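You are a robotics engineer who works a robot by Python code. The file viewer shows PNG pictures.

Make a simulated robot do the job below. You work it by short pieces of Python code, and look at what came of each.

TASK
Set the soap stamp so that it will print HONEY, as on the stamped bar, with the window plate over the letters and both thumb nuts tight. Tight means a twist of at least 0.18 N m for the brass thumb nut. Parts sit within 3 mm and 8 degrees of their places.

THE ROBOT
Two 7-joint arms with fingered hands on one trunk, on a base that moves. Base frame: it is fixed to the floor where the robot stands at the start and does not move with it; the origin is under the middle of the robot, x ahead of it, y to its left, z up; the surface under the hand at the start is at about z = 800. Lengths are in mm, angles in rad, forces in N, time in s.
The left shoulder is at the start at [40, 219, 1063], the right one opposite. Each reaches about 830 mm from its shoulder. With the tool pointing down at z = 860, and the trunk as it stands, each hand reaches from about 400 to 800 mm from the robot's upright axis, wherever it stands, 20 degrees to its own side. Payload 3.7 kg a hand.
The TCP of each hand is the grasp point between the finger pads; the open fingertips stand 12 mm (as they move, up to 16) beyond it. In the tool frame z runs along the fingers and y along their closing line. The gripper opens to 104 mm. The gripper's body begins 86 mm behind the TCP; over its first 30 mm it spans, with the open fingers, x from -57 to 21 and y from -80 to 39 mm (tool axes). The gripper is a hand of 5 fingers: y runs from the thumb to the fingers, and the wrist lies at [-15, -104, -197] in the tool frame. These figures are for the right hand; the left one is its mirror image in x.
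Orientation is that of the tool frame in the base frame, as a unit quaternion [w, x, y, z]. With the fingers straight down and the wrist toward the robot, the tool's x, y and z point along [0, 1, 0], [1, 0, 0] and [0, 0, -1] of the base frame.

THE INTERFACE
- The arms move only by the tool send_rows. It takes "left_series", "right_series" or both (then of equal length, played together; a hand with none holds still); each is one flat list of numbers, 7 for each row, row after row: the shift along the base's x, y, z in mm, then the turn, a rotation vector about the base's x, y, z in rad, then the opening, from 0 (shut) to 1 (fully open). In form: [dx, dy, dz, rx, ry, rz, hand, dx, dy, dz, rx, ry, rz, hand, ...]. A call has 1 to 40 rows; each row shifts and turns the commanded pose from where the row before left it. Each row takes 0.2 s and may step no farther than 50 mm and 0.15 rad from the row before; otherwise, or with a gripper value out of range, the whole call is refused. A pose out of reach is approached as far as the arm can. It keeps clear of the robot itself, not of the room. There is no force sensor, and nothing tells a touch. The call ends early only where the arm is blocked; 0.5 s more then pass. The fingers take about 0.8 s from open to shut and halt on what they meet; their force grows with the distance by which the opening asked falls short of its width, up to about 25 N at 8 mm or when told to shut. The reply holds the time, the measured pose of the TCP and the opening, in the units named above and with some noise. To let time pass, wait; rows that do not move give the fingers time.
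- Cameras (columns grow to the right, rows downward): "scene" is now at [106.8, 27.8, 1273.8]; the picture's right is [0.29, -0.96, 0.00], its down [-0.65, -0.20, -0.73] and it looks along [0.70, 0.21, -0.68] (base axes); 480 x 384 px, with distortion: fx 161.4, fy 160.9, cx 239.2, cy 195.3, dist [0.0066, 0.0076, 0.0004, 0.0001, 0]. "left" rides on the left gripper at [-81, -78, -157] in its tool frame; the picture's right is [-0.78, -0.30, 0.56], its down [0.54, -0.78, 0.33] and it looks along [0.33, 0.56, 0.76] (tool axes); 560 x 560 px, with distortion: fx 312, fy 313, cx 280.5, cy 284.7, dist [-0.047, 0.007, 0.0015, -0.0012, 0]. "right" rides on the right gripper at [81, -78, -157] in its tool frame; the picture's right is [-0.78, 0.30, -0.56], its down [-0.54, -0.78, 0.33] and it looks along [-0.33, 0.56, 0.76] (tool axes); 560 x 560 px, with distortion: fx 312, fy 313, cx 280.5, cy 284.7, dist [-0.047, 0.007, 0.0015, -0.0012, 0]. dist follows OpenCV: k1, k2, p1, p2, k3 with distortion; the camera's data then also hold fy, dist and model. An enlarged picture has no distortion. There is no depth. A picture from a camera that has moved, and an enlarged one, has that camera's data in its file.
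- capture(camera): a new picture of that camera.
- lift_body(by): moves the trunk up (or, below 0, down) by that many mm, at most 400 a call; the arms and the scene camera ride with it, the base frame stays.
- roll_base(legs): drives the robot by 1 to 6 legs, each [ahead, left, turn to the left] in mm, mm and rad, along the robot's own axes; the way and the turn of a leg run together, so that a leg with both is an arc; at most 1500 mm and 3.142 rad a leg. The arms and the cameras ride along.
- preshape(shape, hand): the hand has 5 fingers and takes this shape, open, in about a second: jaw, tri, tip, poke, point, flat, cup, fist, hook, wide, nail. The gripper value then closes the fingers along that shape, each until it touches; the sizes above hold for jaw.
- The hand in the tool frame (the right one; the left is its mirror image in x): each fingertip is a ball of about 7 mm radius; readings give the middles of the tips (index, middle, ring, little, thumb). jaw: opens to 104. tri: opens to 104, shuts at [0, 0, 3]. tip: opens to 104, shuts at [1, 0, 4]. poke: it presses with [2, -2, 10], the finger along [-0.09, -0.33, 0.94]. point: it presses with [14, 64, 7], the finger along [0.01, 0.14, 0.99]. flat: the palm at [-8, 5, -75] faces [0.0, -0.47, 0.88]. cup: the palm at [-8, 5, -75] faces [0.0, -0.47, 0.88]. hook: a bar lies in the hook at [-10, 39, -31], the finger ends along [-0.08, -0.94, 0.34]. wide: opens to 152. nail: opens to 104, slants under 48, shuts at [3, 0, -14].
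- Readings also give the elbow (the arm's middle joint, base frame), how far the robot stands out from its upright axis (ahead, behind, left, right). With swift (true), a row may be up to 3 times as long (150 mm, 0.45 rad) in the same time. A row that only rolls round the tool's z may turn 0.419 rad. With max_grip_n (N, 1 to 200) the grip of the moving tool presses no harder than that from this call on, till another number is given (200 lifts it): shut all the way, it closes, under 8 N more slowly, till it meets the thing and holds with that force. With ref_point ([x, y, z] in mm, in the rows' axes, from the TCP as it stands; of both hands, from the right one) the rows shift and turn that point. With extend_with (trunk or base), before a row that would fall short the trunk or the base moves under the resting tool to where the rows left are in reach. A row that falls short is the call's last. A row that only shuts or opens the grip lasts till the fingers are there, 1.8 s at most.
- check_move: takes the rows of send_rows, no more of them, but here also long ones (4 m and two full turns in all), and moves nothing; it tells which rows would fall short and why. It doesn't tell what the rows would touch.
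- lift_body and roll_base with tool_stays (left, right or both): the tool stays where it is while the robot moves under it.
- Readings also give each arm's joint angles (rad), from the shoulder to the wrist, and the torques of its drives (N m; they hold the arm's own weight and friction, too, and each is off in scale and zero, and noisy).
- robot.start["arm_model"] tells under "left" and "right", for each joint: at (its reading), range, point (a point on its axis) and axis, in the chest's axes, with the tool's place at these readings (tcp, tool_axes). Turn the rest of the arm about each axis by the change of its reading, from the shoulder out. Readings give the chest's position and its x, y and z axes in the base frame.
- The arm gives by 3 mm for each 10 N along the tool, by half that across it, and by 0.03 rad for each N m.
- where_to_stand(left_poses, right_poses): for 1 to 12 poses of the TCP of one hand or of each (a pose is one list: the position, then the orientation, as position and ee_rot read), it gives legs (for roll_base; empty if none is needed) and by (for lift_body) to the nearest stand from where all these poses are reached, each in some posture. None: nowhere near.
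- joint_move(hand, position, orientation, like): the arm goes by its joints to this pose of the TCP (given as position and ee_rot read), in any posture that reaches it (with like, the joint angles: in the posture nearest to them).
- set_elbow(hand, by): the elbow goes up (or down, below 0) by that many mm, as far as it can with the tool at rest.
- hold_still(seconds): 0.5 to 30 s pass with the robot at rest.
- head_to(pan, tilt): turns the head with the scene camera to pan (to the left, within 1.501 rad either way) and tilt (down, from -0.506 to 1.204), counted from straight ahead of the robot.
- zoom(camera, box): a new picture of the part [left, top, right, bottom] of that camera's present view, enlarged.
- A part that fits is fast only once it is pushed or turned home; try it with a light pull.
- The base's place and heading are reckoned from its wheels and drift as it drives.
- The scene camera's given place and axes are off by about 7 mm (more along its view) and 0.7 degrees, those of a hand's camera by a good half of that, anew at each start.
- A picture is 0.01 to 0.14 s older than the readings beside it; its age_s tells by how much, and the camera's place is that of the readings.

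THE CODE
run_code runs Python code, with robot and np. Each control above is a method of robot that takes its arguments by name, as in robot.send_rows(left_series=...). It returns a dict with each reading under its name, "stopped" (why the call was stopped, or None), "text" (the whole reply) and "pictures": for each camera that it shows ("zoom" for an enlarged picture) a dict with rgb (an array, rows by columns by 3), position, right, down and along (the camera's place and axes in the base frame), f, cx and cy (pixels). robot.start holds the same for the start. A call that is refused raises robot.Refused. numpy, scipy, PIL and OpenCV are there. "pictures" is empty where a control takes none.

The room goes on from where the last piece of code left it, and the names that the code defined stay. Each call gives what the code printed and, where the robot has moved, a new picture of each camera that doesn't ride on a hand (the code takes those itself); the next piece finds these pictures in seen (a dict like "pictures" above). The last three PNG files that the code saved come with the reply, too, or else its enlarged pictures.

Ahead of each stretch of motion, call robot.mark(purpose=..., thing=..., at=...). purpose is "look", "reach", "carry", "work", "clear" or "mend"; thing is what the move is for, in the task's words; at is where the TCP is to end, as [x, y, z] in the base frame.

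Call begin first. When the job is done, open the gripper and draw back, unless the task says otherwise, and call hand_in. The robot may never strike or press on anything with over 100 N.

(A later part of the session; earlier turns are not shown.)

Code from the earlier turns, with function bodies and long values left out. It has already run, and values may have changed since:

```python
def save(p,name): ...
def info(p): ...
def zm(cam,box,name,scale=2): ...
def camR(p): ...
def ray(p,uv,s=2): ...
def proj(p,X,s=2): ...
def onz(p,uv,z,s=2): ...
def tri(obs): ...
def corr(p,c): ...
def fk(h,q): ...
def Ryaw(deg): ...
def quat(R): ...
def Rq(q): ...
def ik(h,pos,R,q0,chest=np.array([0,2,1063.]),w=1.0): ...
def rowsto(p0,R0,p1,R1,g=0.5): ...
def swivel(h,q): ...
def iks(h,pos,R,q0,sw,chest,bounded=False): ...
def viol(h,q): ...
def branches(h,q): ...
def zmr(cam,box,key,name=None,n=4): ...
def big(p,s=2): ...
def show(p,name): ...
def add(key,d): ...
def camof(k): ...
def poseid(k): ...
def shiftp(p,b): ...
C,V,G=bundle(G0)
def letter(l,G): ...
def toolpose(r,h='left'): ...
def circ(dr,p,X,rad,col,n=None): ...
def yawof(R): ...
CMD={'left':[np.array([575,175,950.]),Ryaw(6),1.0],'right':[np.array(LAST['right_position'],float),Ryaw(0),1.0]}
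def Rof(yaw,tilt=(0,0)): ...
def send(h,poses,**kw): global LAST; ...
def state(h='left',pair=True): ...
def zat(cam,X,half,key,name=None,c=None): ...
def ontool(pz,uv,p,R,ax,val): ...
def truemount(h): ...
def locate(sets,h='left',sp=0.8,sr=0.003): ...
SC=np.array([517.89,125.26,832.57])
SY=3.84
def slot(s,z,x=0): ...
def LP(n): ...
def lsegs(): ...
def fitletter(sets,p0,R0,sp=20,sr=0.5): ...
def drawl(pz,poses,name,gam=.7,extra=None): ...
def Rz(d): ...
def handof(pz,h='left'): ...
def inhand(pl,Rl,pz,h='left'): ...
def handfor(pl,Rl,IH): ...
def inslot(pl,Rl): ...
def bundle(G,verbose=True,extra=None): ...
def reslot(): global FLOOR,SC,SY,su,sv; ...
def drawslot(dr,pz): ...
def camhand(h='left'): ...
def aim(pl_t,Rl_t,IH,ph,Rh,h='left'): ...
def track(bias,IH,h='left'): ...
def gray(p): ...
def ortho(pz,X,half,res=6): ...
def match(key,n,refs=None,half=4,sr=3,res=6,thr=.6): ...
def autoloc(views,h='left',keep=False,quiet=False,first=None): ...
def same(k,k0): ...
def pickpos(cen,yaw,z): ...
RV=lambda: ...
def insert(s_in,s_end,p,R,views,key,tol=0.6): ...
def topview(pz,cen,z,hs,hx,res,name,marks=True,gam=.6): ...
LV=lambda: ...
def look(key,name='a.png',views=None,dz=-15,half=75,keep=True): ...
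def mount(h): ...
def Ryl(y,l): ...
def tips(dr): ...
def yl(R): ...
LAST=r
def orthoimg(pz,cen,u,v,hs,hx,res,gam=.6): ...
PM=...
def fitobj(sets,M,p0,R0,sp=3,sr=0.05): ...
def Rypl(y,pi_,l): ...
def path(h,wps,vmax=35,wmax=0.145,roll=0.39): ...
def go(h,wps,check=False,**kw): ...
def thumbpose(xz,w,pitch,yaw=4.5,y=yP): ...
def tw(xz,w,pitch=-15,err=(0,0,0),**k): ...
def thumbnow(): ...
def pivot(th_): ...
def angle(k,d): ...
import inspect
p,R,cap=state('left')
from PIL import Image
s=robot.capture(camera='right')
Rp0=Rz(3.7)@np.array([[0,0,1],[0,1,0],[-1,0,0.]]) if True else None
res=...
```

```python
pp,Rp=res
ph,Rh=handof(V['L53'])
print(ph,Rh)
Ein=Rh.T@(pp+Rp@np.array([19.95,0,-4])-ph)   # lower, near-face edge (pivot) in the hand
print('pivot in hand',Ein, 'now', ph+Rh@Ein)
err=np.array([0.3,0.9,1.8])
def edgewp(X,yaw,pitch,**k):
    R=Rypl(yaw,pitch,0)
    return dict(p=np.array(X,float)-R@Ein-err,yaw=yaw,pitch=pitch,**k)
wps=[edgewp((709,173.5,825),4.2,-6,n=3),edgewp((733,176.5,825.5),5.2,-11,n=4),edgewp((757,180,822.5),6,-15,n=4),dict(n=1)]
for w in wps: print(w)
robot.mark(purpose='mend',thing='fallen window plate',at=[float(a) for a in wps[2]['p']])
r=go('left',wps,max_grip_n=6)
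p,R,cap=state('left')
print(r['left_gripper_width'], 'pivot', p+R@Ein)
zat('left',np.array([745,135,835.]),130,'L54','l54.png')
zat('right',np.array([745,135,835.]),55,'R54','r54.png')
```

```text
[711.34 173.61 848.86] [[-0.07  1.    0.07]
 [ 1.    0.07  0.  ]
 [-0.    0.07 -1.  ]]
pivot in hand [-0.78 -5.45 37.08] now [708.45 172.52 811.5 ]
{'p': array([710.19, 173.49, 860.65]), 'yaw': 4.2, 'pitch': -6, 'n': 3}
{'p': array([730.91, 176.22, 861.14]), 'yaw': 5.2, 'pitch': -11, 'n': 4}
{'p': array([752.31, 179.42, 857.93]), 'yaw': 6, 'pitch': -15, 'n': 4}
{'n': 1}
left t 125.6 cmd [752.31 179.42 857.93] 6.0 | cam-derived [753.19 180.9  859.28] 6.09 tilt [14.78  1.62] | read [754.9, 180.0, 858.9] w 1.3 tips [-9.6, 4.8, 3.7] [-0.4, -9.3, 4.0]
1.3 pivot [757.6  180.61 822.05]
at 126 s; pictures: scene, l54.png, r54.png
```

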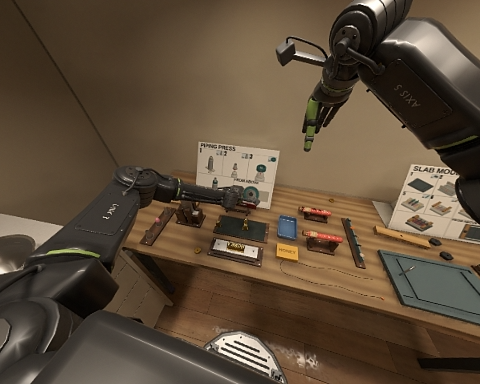

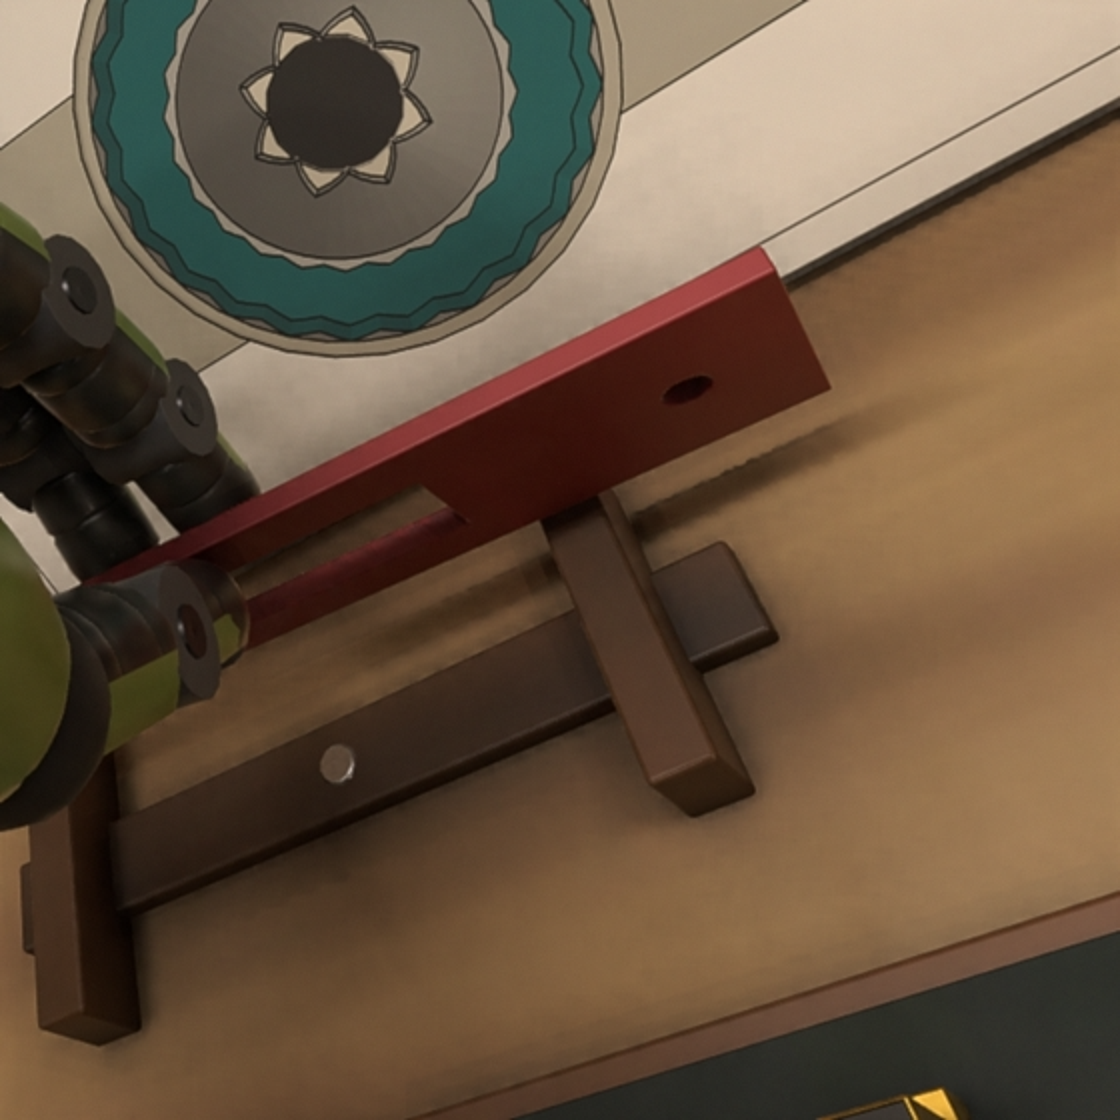

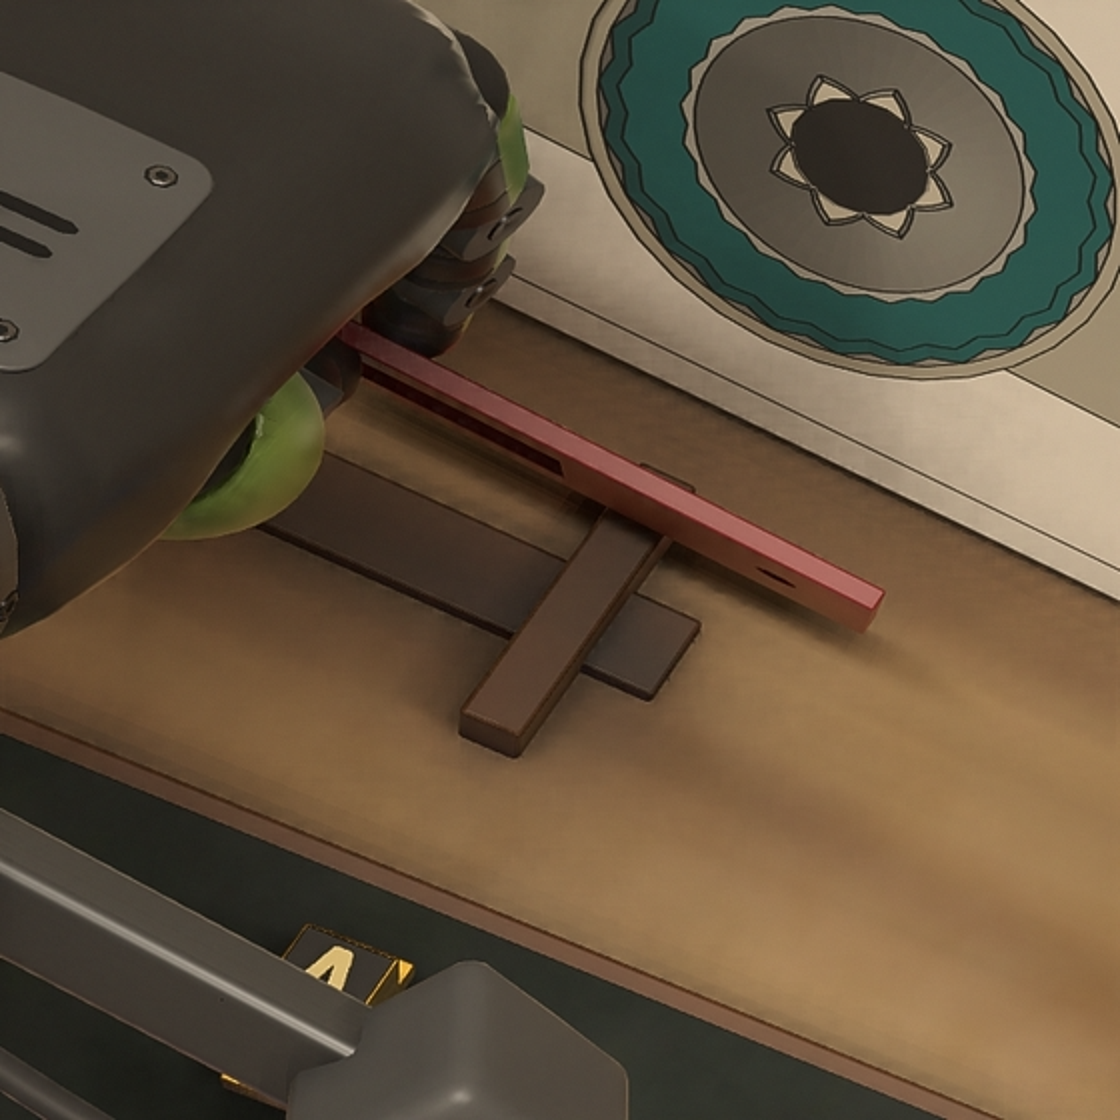

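```python
Rg=Rypl(6,-15,0)@Rypl(3.7,-4,0).T@Rp
res=fitobj([(V['L54'],dict(pnr=(760,246),lnr=(775,271),lfr=(831,387),lhr=(688,390),lwnr=(423,485),lwfr=(469,521)))],PM,np.array([755,180,842.]),Rg,1.5,0.03)
pp,Rp2=res
for y in (-88,-46,0,57,88): print(y, pp+Rp2@np.array([19.95,y,-4]))
print('tilt',np.degrees(np.arcsin(Rp2[2,2])))
ph,Rh=handof(V['L54'])
Tc=ph+Rh@np.array([-0.4,-9.3,4.0]); print('thumb',Tc,'in plate',Rp2.T@(Tc-pp))
for n,uv in dict(q1=(651,783),q2=(716,760)).items(): print(n,onz(V['L54'],uv,817.8))
for uv in [(38,1026),(86,1015)]: print(onz(V['L54'],uv,817.8))
print(thumbpose((Tc[0],Tc[2]),1.3,-15,6,Tc[1]),ph)
```

```text
obj at [757.36 181.1  841.99] ypr [11.68 77.6   9.15] rms 1.58 sd [0.61 0.12 1.  ] [0.32 0.43 0.41]
-88 [761.84  93.96 818.65]
-46 [759.84 135.89 820.09]
0 [757.65 181.81 821.66]
57 [754.93 238.72 823.6 ]
88 [753.45 269.66 824.66]
tilt 12.237589275355814
thumb [745.34 179.66 853.01] in plate [-13.35  -0.49  -9.46]
q1 [718.22 135.8  817.8 ]
q2 [718.47 127.01 817.8 ]
[711.45 241.55 817.8 ]
[710.94 231.56 817.8 ]
[752.75 180.44 858.63] [753.19 180.9  859.28]
at 126 s; pictures: none, as the robot has not moved
```

```python
P=np.array([757.6,817.8])
e0=thumbpose((Tc[0],Tc[2]),1.3,-15,6,Tc[1])-CMD['left'][0]
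print('model-cmd',e0)
def arc(th):
    t=np.radians(th); u=np.array([-np.sin(t),np.cos(t)]); n=np.array([-np.cos(t),-np.sin(t)])
    if th<=42: return P+(33.3+8*np.radians(th-12))*u+8*n
    return P+40*u+np.array([-4.2,-7.2])
wps=[dict(p=CMD['left'][0]+np.array([0,0,-4.6]),n=2),dict(n=1)]
for th,w in [(20,14),(30,26),(42,36),(55,43),(67,48),(78,51),(88,52)]:
    T=arc(th); y=179.7+ (T[0]-745.3)*np.tan(np.radians(3.5))
    pw=thumbpose(T,w,-15,6,y)-np.array([0.6,1.0,1.0])
    wps.append(dict(p=pw,g=w/104,n=2)); print(th,T,pw)
T=np.array([709.5,811.8]); pw=thumbpose(T,52,-15,6,177.6)-np.array([0.6,1.0,1.0]); wps.append(dict(p=pw,n=2)); print(pw)
wps.append(dict(n=1))
print(go('left',wps,check=True))
```

```text
model-cmd [0.43 1.02 0.69]
20 [738.31 847.41] [751.22 179.69 853.67]
30 [732.77 844.82] [751.44 179.96 852.63]
42 [726.57 840.31] [750.05 180.08 849.42]
55 [720.63 833.54] [747.47 180.08 843.56]
67 [716.58 826.23] [745.82 180.08 836.89]
78 [714.27 818.92] [744.95 180.09 829.97]
88 [713.42 812.  ] [744.59 180.09 823.18]
[740.66 179.94 822.98]
every row is in reach
left fingertips at the last pose, as now bent (base frame): [[747.0, 172.0, 822.0], [748.0, 190.0, 822.0], [716.0, 203.0, 887.0], [714.0, 215.0, 892.0], [733.0, 180.0, 819.0]]
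None
at 126 s; pictures: scene
```

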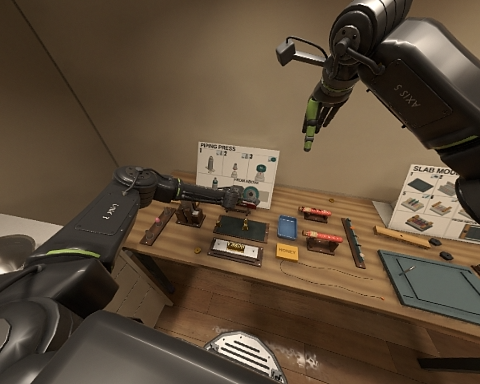

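```python
robot.mark(purpose='mend',thing='fallen window plate',at=[float(a) for a in wps[-2]['p']])
r=go('left',wps[:5])
p,R,cap=state('left')
zat('left',np.array([745,150,830.]),140,'L55','l55.png')
zat('right',np.array([745,135,835.]),55,'R55','r55.png')
print(r['left_fingertips'])
```

```text
left t 128.7 cmd [750.05 180.08 849.42] 6.0 | cam-derived [751.36 181.42 848.69] 6.11 tilt [14.83  1.69] | read [751.1, 179.9, 850.0] w 35.0 tips [-8.7, 24.9, 4.1] [1.0, -26.7, 4.0]
[[-8.7, 24.9, 4.1], [8.7, 24.2, 4.4], [25.2, -7.1, -54.9], [36.1, -7.9, -61.4], [1.0, -26.7, 4.0]]
at 129 s; pictures: scene, l55.png, r55.png
```

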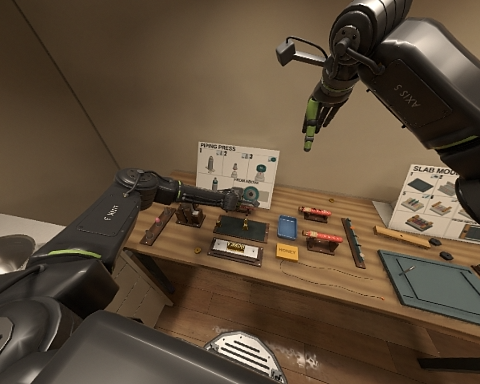

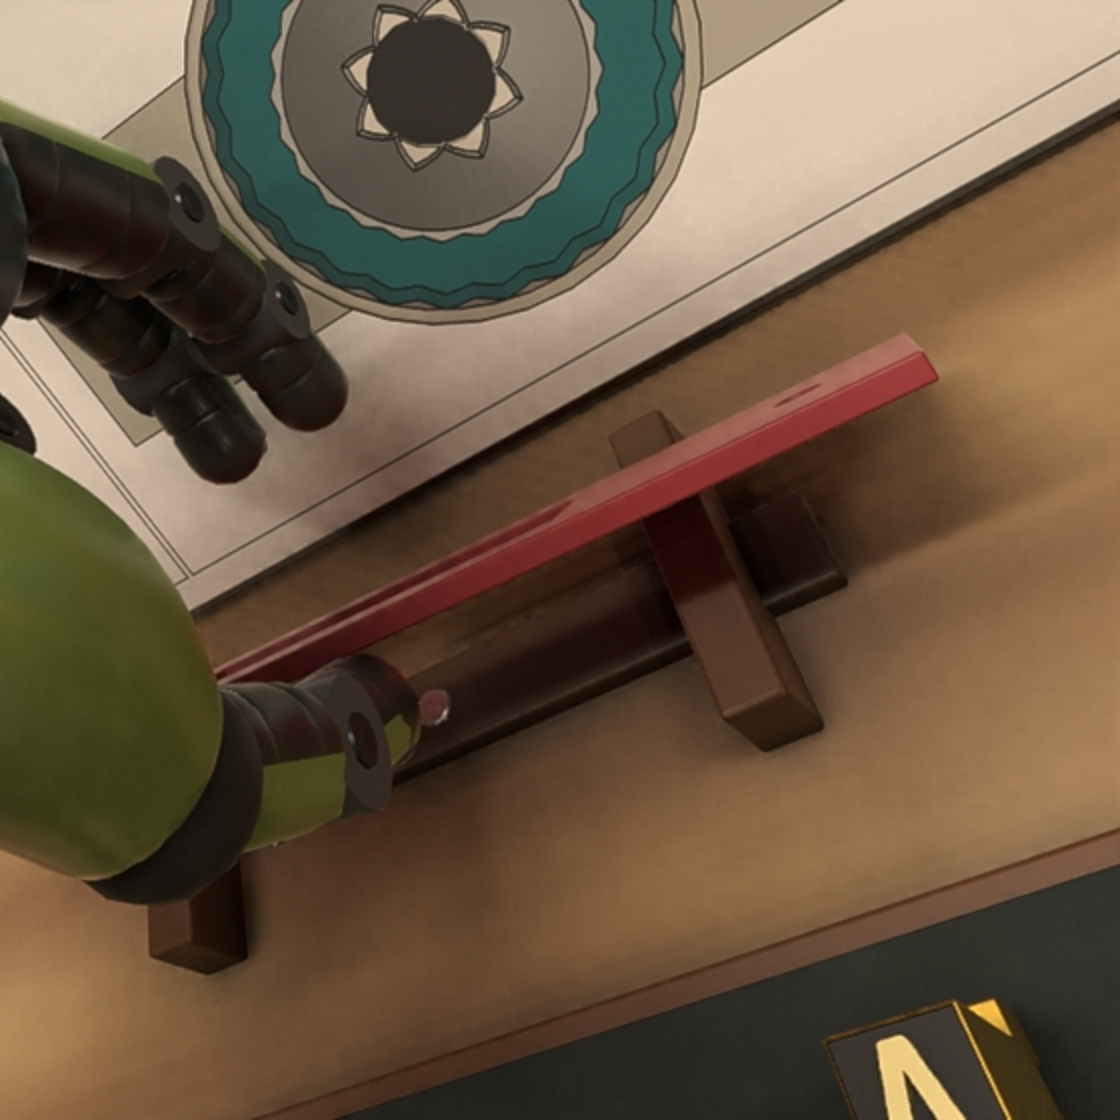

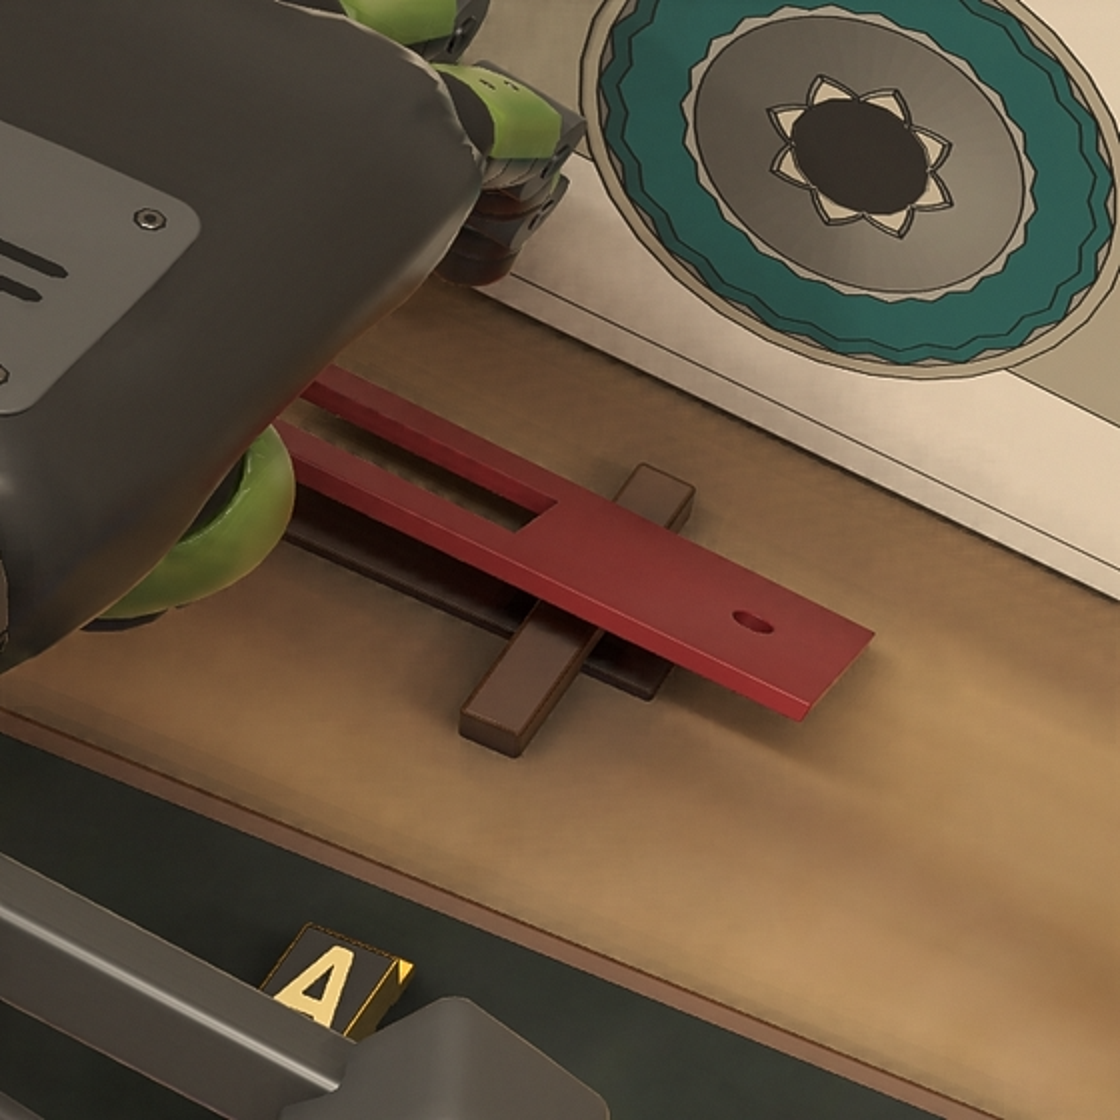

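```python
w2=[dict(w) for w in wps[5:]]
for w in w2:
    if 'p' in w: w['p']=w['p']+np.array([-0.4,0,0.9])
r=go('left',w2)
p,R,cap=state('left')
zat('left',np.array([738,150,821.]),150,'L56','l56.png')
zat('right',np.array([745,135,835.]),55,'R56','r56.png')
print(r['left_fingertips'])
```

```text
left t 130.9 cmd [740.26 179.94 823.88] 6.0 | cam-derived [739.91 181.27 825.6 ] 6.16 tilt [14.77  1.72] | read [740.9, 180.4, 826.3] w 51.4 tips [-8.9, 32.9, 3.7] [0.6, -33.8, 3.2]
[[-8.9, 32.9, 3.7], [8.9, 32.3, 4.0], [25.2, -7.1, -54.9], [36.1, -7.9, -61.4], [0.6, -33.8, 3.2]]
at 131 s; pictures: scene, l56.png, r56.png
```

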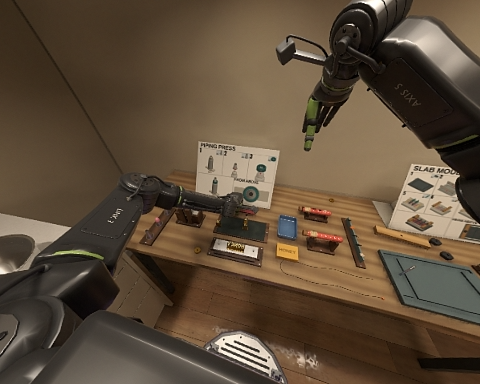

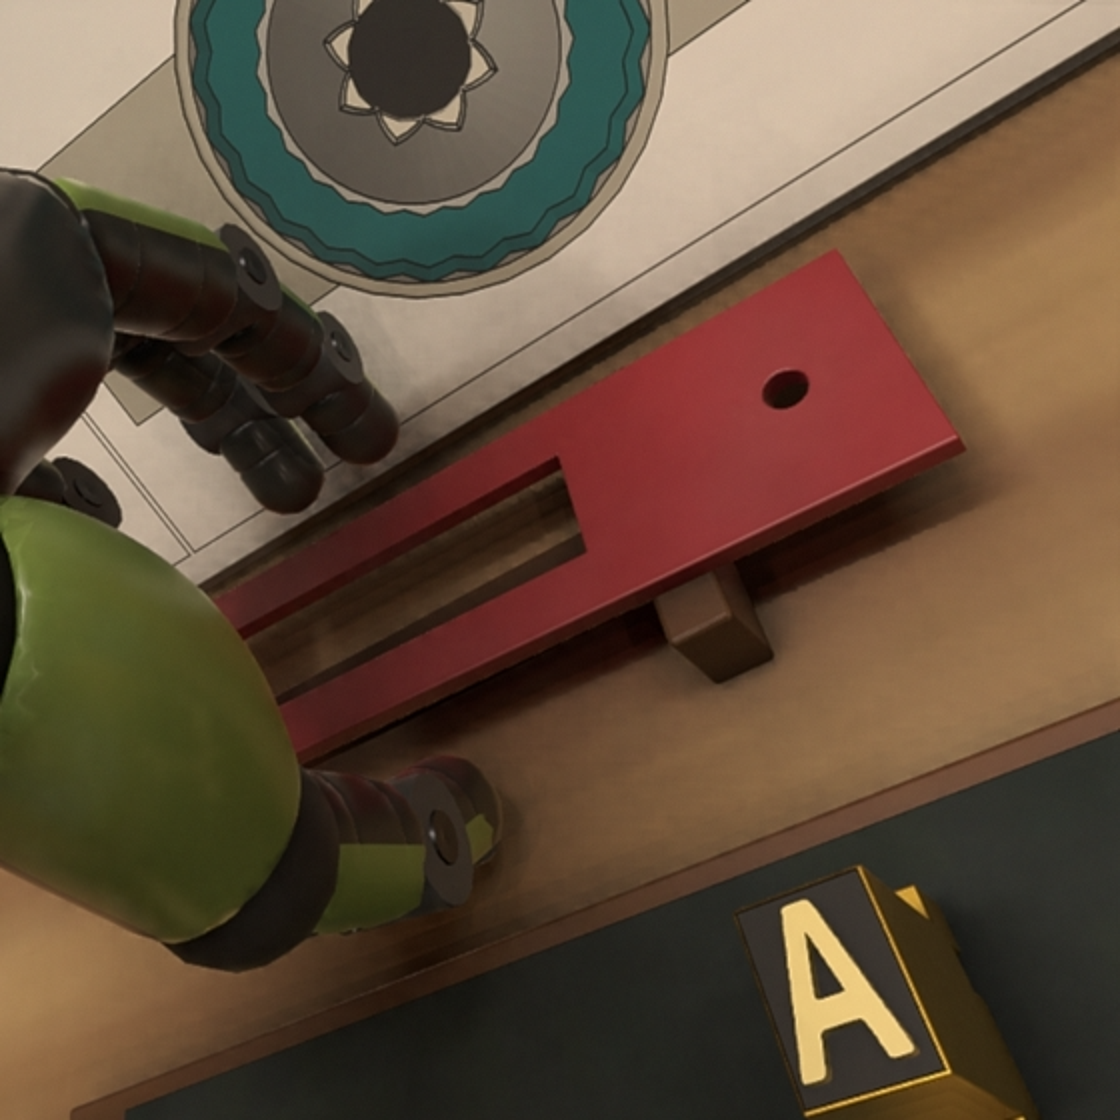

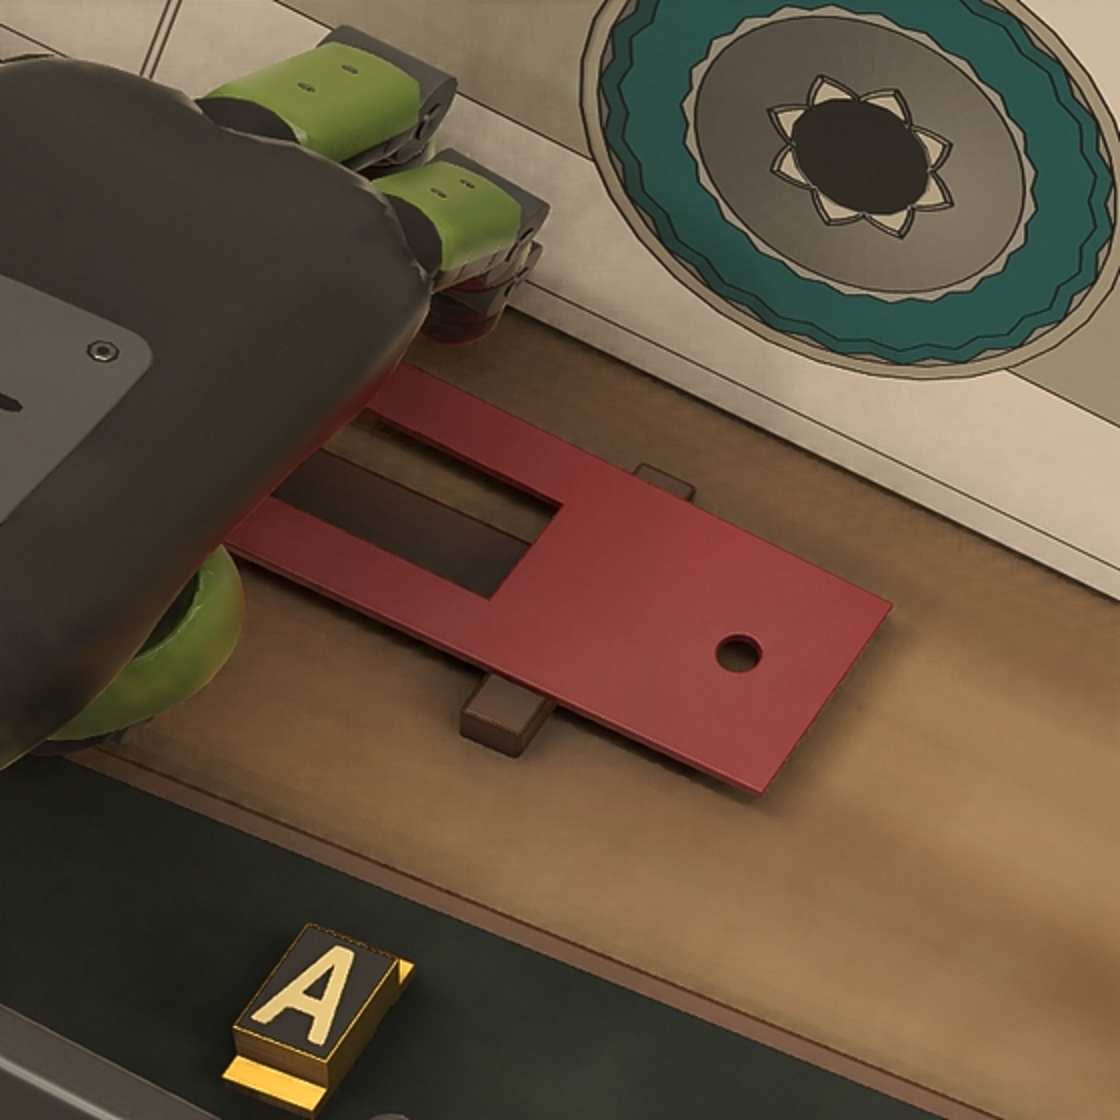

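```python
v=V['L56']
uvs=dict(pfr=(835,249),pnr=(959,438),lnr=(966,450),phr=(786,389),wfr=(559,456),wnr=(585,552))
res=fitobj([(v,uvs)],PM,np.array([745,181,821.6]),Rz(3),2,0.02)
pp,Rp=res
for n in ('pfr','pnr','phr','wfr','wnr'): print(n,onz(v,uvs[n],821.6))
for n,uv in dict(q1=(670,642),q2=(730,614)).items(): print(n,onz(v,uv,817.8))
print('near edge',onz(v,(300,753),821.6),'far edge',onz(v,(214,597),821.6),'win',onz(v,(243,640),821.6),onz(v,(278,706),821.6))
ph,Rh=handof(v); print(ph, Rh.T@(pp-ph))
```

```text
obj at [743.51 180.32 821.02] ypr [ 2.55  0.64 -0.07] rms 1.21 sd [0.55 0.13 0.78] [0.53 0.69 0.36]
pfr [766.72  93.26 821.6 ]
pnr [727.14  91.48 821.6 ]
phr [746.47 108.02 821.6 ]
wfr [754.52 144.34 821.6 ]
wnr [735.1  143.94 821.6 ]
q1 [718.01 136.39 817.8 ]
q2 [718.54 127.18 817.8 ]
near edge [722.28 200.4  821.6 ] far edge [762.05 221.06 821.6 ] win [749.05 213.27 821.6 ] [732.49 204.99 821.6 ]
[739.91 181.27 825.6 ] [-1.35  2.16  5.32]
at 131 s; pictures: none, as the robot has not moved
```

```python
print('sign edge',onz(v,(400,474),801.4),onz(v,(210,592),801.4))
tgt=np.array([742.8,179.1,818.4])
robot.mark(purpose='reach',thing='window plate',at=[float(a) for a in tgt])
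r=go('left',[dict(p=tgt,yaw=3.3,pitch=0,g=49/104,n=4),dict(n=1)])
p,R,cap=state('left')
zat('left',np.array([743,150,821.]),150,'L57','l57.png')
print(r['left_fingertips'])
```

```text
sign edge [787.59 187.73 801.4 ] [782.83 241.82 801.4 ]
left t 132.3 cmd [742.8 179.1 818.4] 3.3 | cam-derived [742.74 180.26 819.82] 3.32 tilt [0.22 0.09] | read [744.2, 179.2, 819.6] w 49.5 tips [-9.3, 30.9, 4.3] [0.2, -33.2, 3.0]
[[-9.3, 30.9, 4.3], [9.4, 31.6, 3.7], [25.2, -7.1, -54.9], [36.1, -7.9, -61.4], [0.2, -33.2, 3.0]]
at 132 s; pictures: scene, l57.png
```

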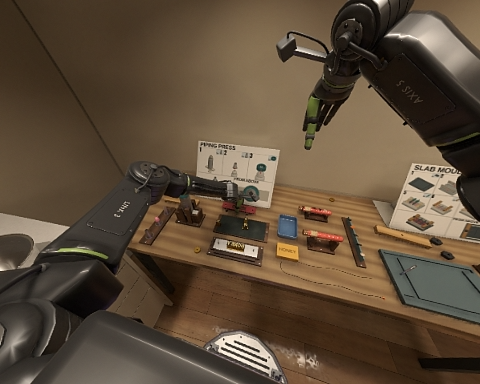

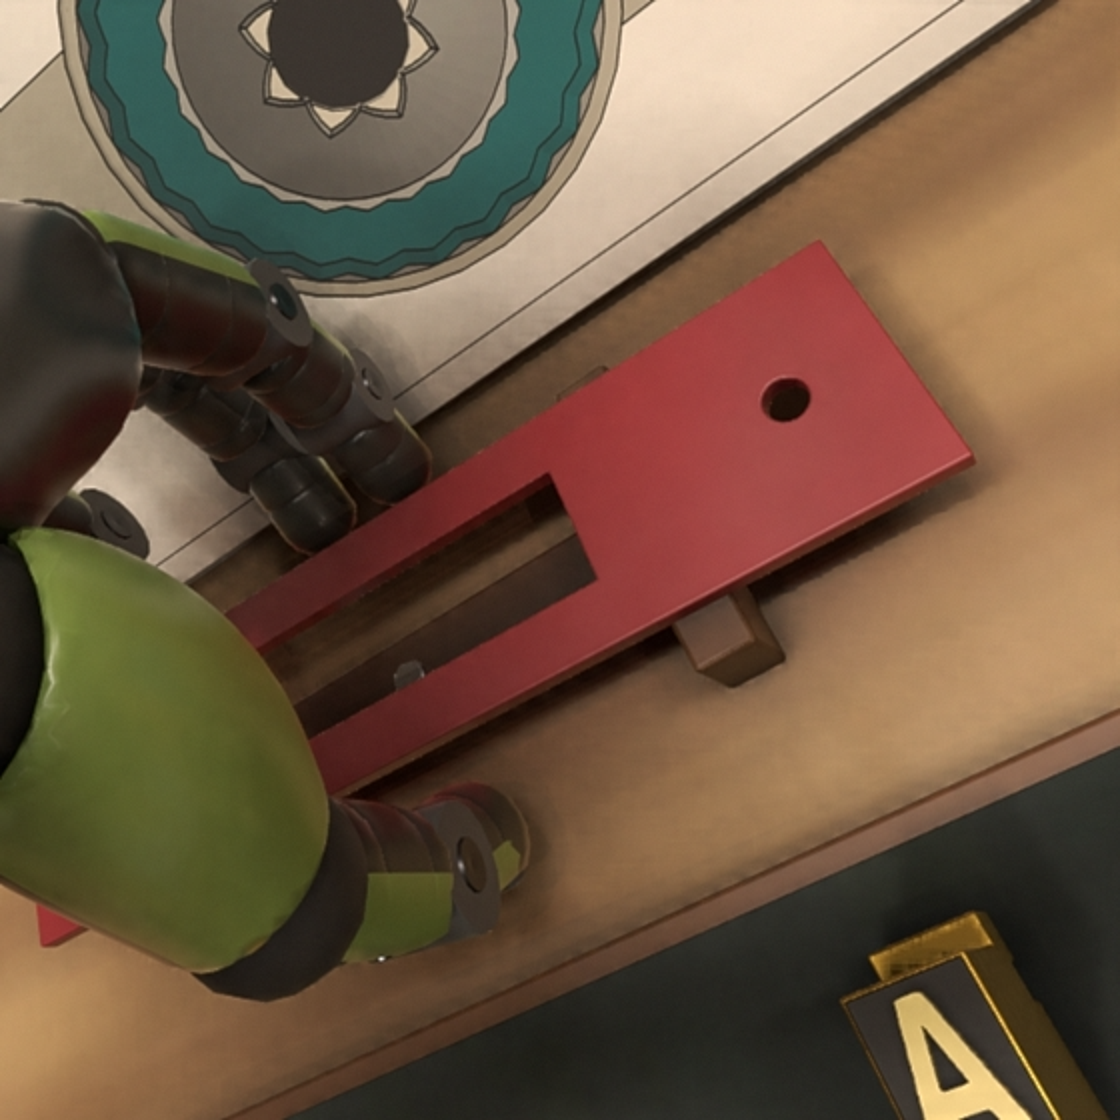

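```python
v=V['L57']
uvs=dict(pfr=(819,239),pnr=(971,453),lnr=(976,463),phr=(786,399),wfr=(551,472),wnr=(598,579),lnl=(44,947))
res=fitobj([(v,uvs)],PM,np.array([743,180,821.6]),Rz(2.5),3,0.02)
pp,Rp=res
ph,Rh=handof(v); print(ph, 'plate top centre in hand',Rh.T@(pp-ph))
print(Rh.T@Rp)
```

```text
obj at [744.49 180.58 822.33] ypr [2.64 0.88 1.45] rms 1.68 sd [0.27 0.12 0.53] [0.45 1.06 0.17]
[742.74 180.26 819.82] plate top centre in hand [ 0.22  1.77 -2.5 ]
[[-0.01  1.   -0.02]
 [ 1.    0.01  0.02]
 [ 0.02 -0.02 -1.  ]]
at 132 s; pictures: none, as the robot has not moved
```

```python
c=CMD['left'][0].copy()
r=go('left',[dict(p=c+np.array([1.6,0.1,0.2]),g=45/104,n=1),dict(g=0,n=1),dict(n=1)],max_grip_n=6)
print(r['left_gripper_width'],r['left_fingertips'])
if r['left_gripper_width']>30:
    robot.mark(purpose='carry',thing='window plate',at=[519.4,127.4,838.0])
    r=go('left',[dict(p=CMD['left'][0]+np.array([0,0,12]),n=3),dict(n=1)])
    print(r['left_gripper_width'],r['left_fingertips'])
p,R,cap=state('left')
zat('left',p+np.array([0,-30,1.5]),150,'L58','l58.png')
```

```text
36.2 [[-9.1, 24.0, 3.3], [9.4, 25.3, 4.3], [25.2, -6.6, -60.0], [35.6, -7.6, -65.8], [0.5, -25.7, 3.2]]
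35.2 [[-9.1, 24.0, 3.3], [9.4, 25.3, 4.3], [24.9, -4.0, -64.8], [37.0, -6.2, -70.1], [0.5, -25.7, 3.2]]
left t 135.0 cmd [744.4 179.2 830.6] 3.3 | cam-derived [743.62 180.21 832.13] 3.32 tilt [0.17 0.08] | read [743.9, 180.0, 833.0] w 35.2 tips [-9.1, 24.0, 3.3] [0.5, -25.7, 3.2]
at 135 s; pictures: scene, l58.png
```

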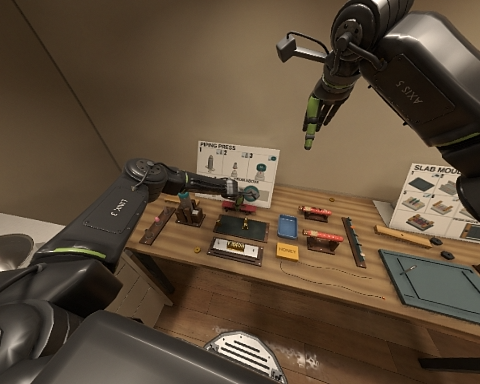

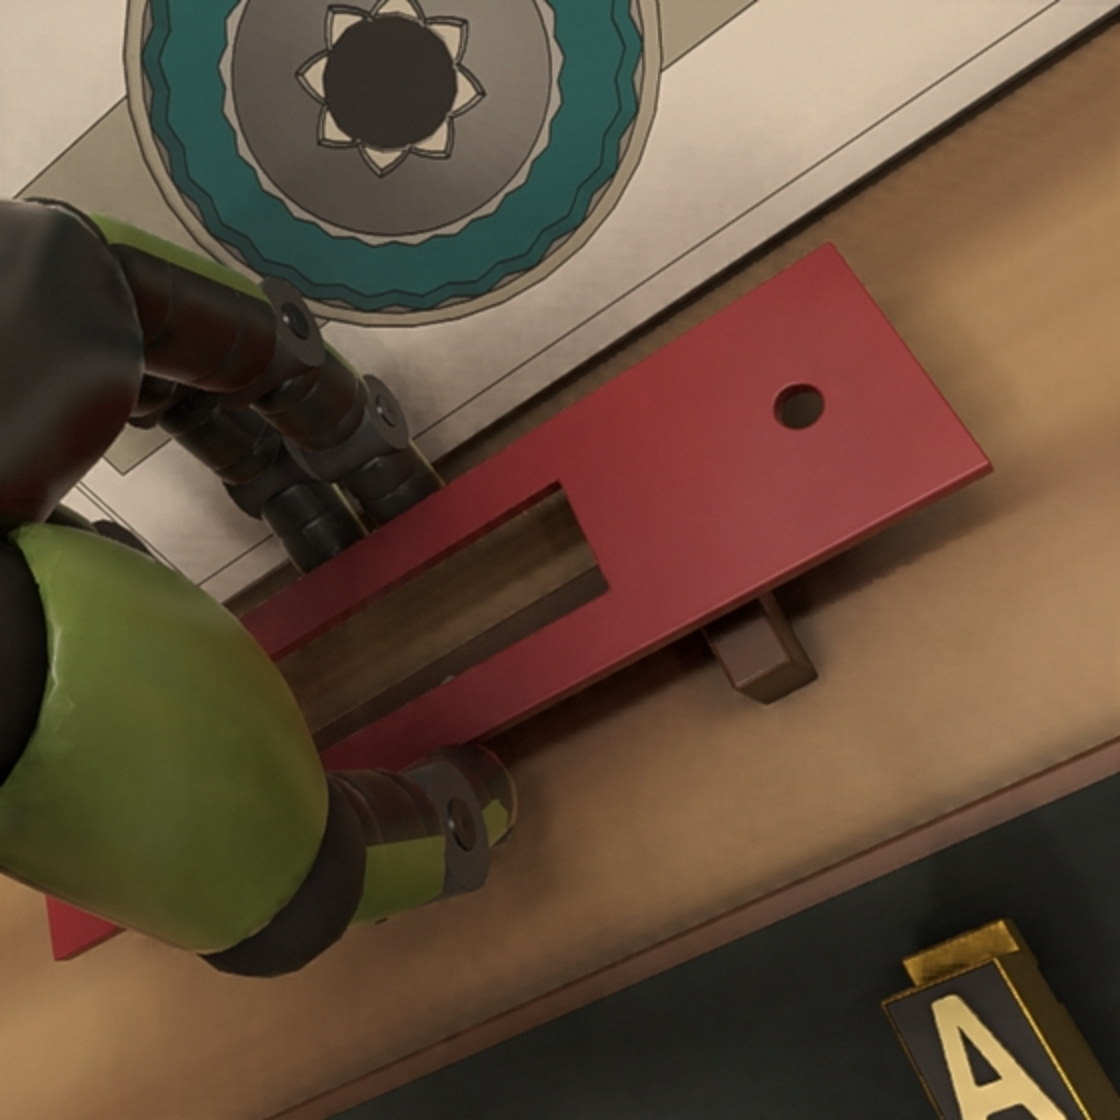

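```python
v=V['L58']
uvs=dict(pfr=(829,241),pnr=(989,461),lnr=(994,471),phr=(799,406),wfr=(559,480),wnr=(610,589),lnl=(55,961))
res=fitobj([(v,uvs)],PM,np.array([743,180,835]),Rz(2.5),3,0.03)
pp,Rp=res
ph,Rh=handof(v); print(ph, 'plate top centre in hand',Rh.T@(pp-ph))
print(np.round(Rh.T@Rp,3).tolist())
PIN=(Rh.T@(pp-ph),Rh.T@Rp)
print(SC,SY)
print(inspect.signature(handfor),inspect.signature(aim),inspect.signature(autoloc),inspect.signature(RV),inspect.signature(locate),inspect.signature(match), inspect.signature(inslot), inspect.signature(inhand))
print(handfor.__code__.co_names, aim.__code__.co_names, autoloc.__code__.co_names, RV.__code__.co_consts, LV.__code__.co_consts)
```

```text
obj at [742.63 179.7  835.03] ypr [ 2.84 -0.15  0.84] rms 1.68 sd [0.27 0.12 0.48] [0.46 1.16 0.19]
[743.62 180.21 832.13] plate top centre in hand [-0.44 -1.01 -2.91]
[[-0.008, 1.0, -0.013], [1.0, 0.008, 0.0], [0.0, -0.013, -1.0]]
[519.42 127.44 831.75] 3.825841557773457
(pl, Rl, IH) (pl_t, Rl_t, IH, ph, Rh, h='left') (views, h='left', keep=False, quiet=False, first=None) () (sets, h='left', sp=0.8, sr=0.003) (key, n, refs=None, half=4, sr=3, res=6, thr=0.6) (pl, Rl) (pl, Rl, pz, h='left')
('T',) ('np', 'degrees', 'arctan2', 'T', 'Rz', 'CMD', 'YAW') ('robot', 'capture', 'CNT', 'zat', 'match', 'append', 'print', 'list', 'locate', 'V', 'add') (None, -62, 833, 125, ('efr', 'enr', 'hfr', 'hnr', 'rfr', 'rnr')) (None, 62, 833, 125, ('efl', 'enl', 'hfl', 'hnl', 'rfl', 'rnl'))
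at 135 s; pictures: none, as the robot has not moved
```

```python
def platehand(x,s,ztop,yaw):
    Rt=Rz(yaw); pt=slot(s,ztop,x)
    yh=yaw+np.degrees(np.arctan2(-PIN[1][0,0],PIN[1][1,0]))
    Rh=Rypl(yh,0,0)
    return pt-Rh@PIN[0],yh
pt,yh=platehand(0,0,876,SY); print(pt,yh)
c=CMD['left'][0].copy()
e=np.array([0.2,0.9,1.5])
wps=[dict(p=c+np.array([-2,0,10]),n=1),dict(p=c+np.array([-12,-2,30]),n=2),dict(p=np.array([700,169,869.]),n=2),
     dict(p=np.array([550,134.5,872.]),yaw=yh,n=7),dict(p=pt-e+np.array([10,2.5,0]),n=1),dict(p=pt-e,n=2),dict(n=1)]
r=go('left',wps,max_grip_n=6)
print(r['left_gripper_width'],r['left_fingertips'])
p,R,cap=state('left')
zat('left',slot(-35,855,0),150,'L59','l59.png')
zat('right',slot(0,855,0),75,'R59','r59.png')
```

```text
[520.39 127.96 873.09] 4.301130288831418
35.2 [[-9.1, 24.0, 3.3], [9.4, 25.3, 4.3], [24.9, -4.0, -64.8], [37.0, -6.2, -70.1], [0.5, -25.7, 3.2]]
left t 138.4 cmd [520.19 127.06 871.59] 4.3 | cam-derived [519.81 129.87 873.59] 4.48 tilt [-0.11 -0.18] | read [518.9, 129.8, 873.0] w 35.2 tips [-9.1, 24.0, 3.3] [0.5, -25.7, 3.2]
at 138 s; pictures: scene, l59.png, r59.png
```

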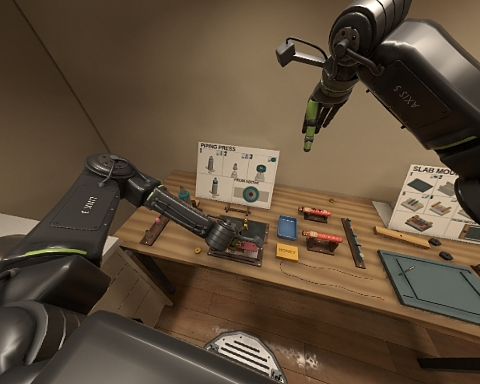

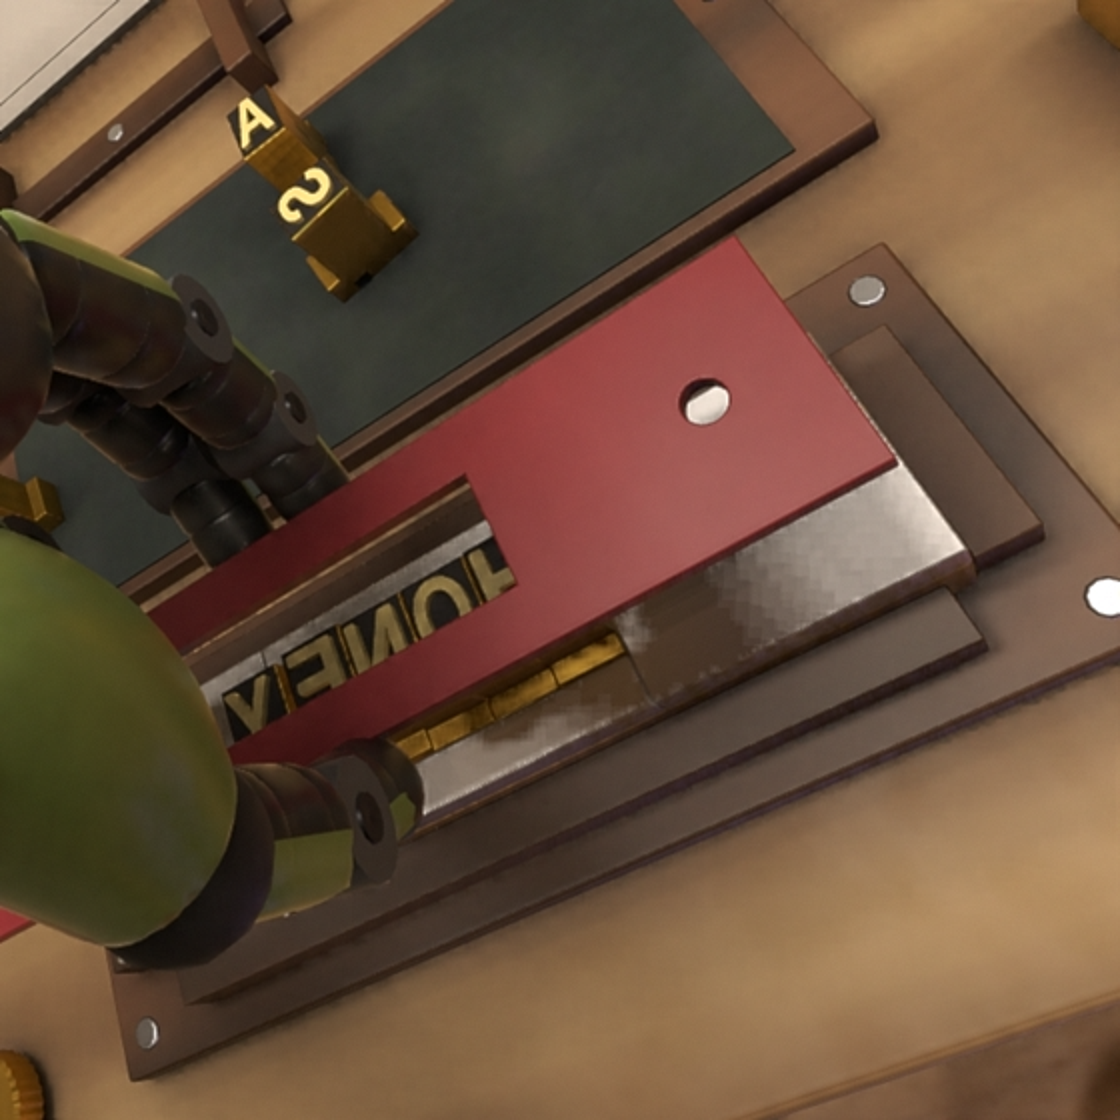

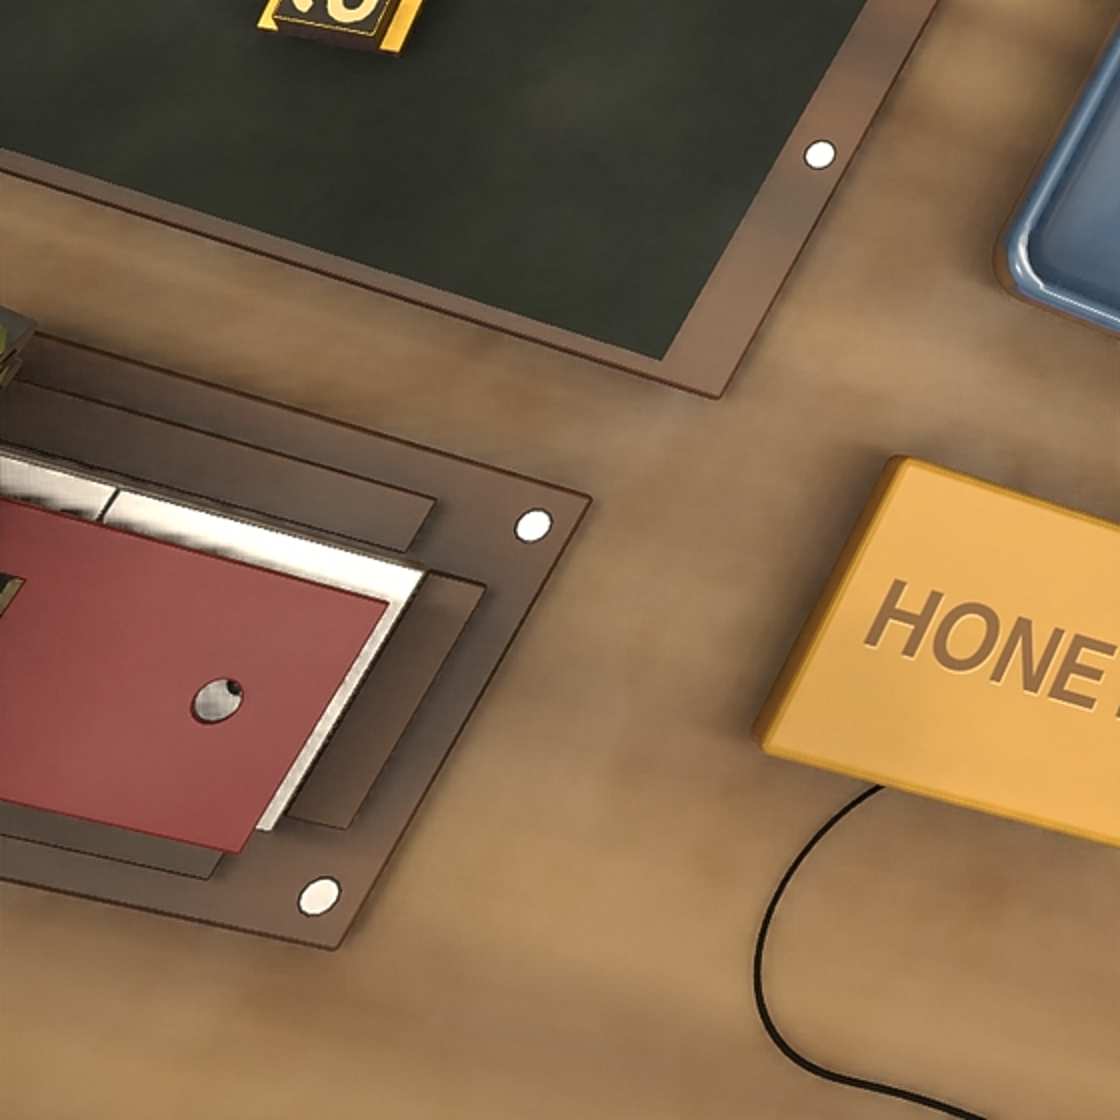

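```python
from PIL import ImageDraw
v=V['L59']
for n in ('rfr','rnr','rnl','hnr','mnr','enr'): print(n,proj(v,G[n]))
out=locate([('L59',dict(rfr=(867,290.5),rnr=(1106,596.5),rnl=(147.5,1033),hnr=(965,551),mnr=(795,149)))],'left')
print(out)
v=V['L59']
for n in ('rfr','rnr','rnl','hnr','mnr','enr'): print(n,proj(v,G[n]))
uvs=dict(pfr=(735,236),pnr=(894,455),lnr=(898,464),phr=(705.5,401),wfr=(467,474),wnr=(519,585))
res=fitobj([(v,uvs)],PM,slot(0,876.5,0),Rz(3.9),1.5,0.01)
pp,Rp=res
print(inslot(pp,Rp))
ph,Rh=handof(v); print(ph, 'plate top centre in hand',Rh.T@(pp-ph), np.round(Rh.T@Rp,3).tolist())
zat('left',slot(-20,865,0),60,'L59b','l59b.png')
zat('left',slot(-75,865,0),80,'L59c','l59c.png')
```

```text
rfr [[868.71 289.6 ]]
rnr [[1113.07  597.01]]
rnl [[ 147.47 1032.86]]
hnr [[968.66 545.23]]
mnr [[796.39 146.37]]
enr [[654.25 699.57]]
located [519.67 129.37 874.16] 4.47 tilt [-0.12 -0.2 ] corr [ 0.05 -0.31 -0.69] [-0.    0.02 -0.  ] rms px 1.83
(array([519.67, 129.37, 874.16]), array([[-0.08,  1.  , -0.  ],
       [ 1.  ,  0.08, -0.  ],
       [-0.  , -0.  , -1.  ]]))
rfr [[866.09 291.61]]
rnr [[1108.96  598.2 ]]
rnl [[ 147.21 1032.54]]
hnr [[965.08 546.68]]
mnr [[794.17 148.66]]
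enr [[652.19 700.31]]
obj at [518.49 128.8  875.81] ypr [ 4.3  -0.13 -0.46] rms 1.42 sd [0.4  0.12 0.71] [0.71 0.54 0.27]
slot coords: x -0.84 s 1.42 z 875.81 ypr [ 0.47 -0.13 -0.46]
(np.float64(-0.8389696940107055), np.float64(1.418540806375848))
[519.67 129.37 874.16] plate top centre in hand [-0.49 -1.23 -1.65] [[-0.003, 1.0, 0.005], [1.0, 0.003, -0.005], [-0.005, 0.005, -1.0]]
at 138 s; pictures: l59b.png, l59c.png
```

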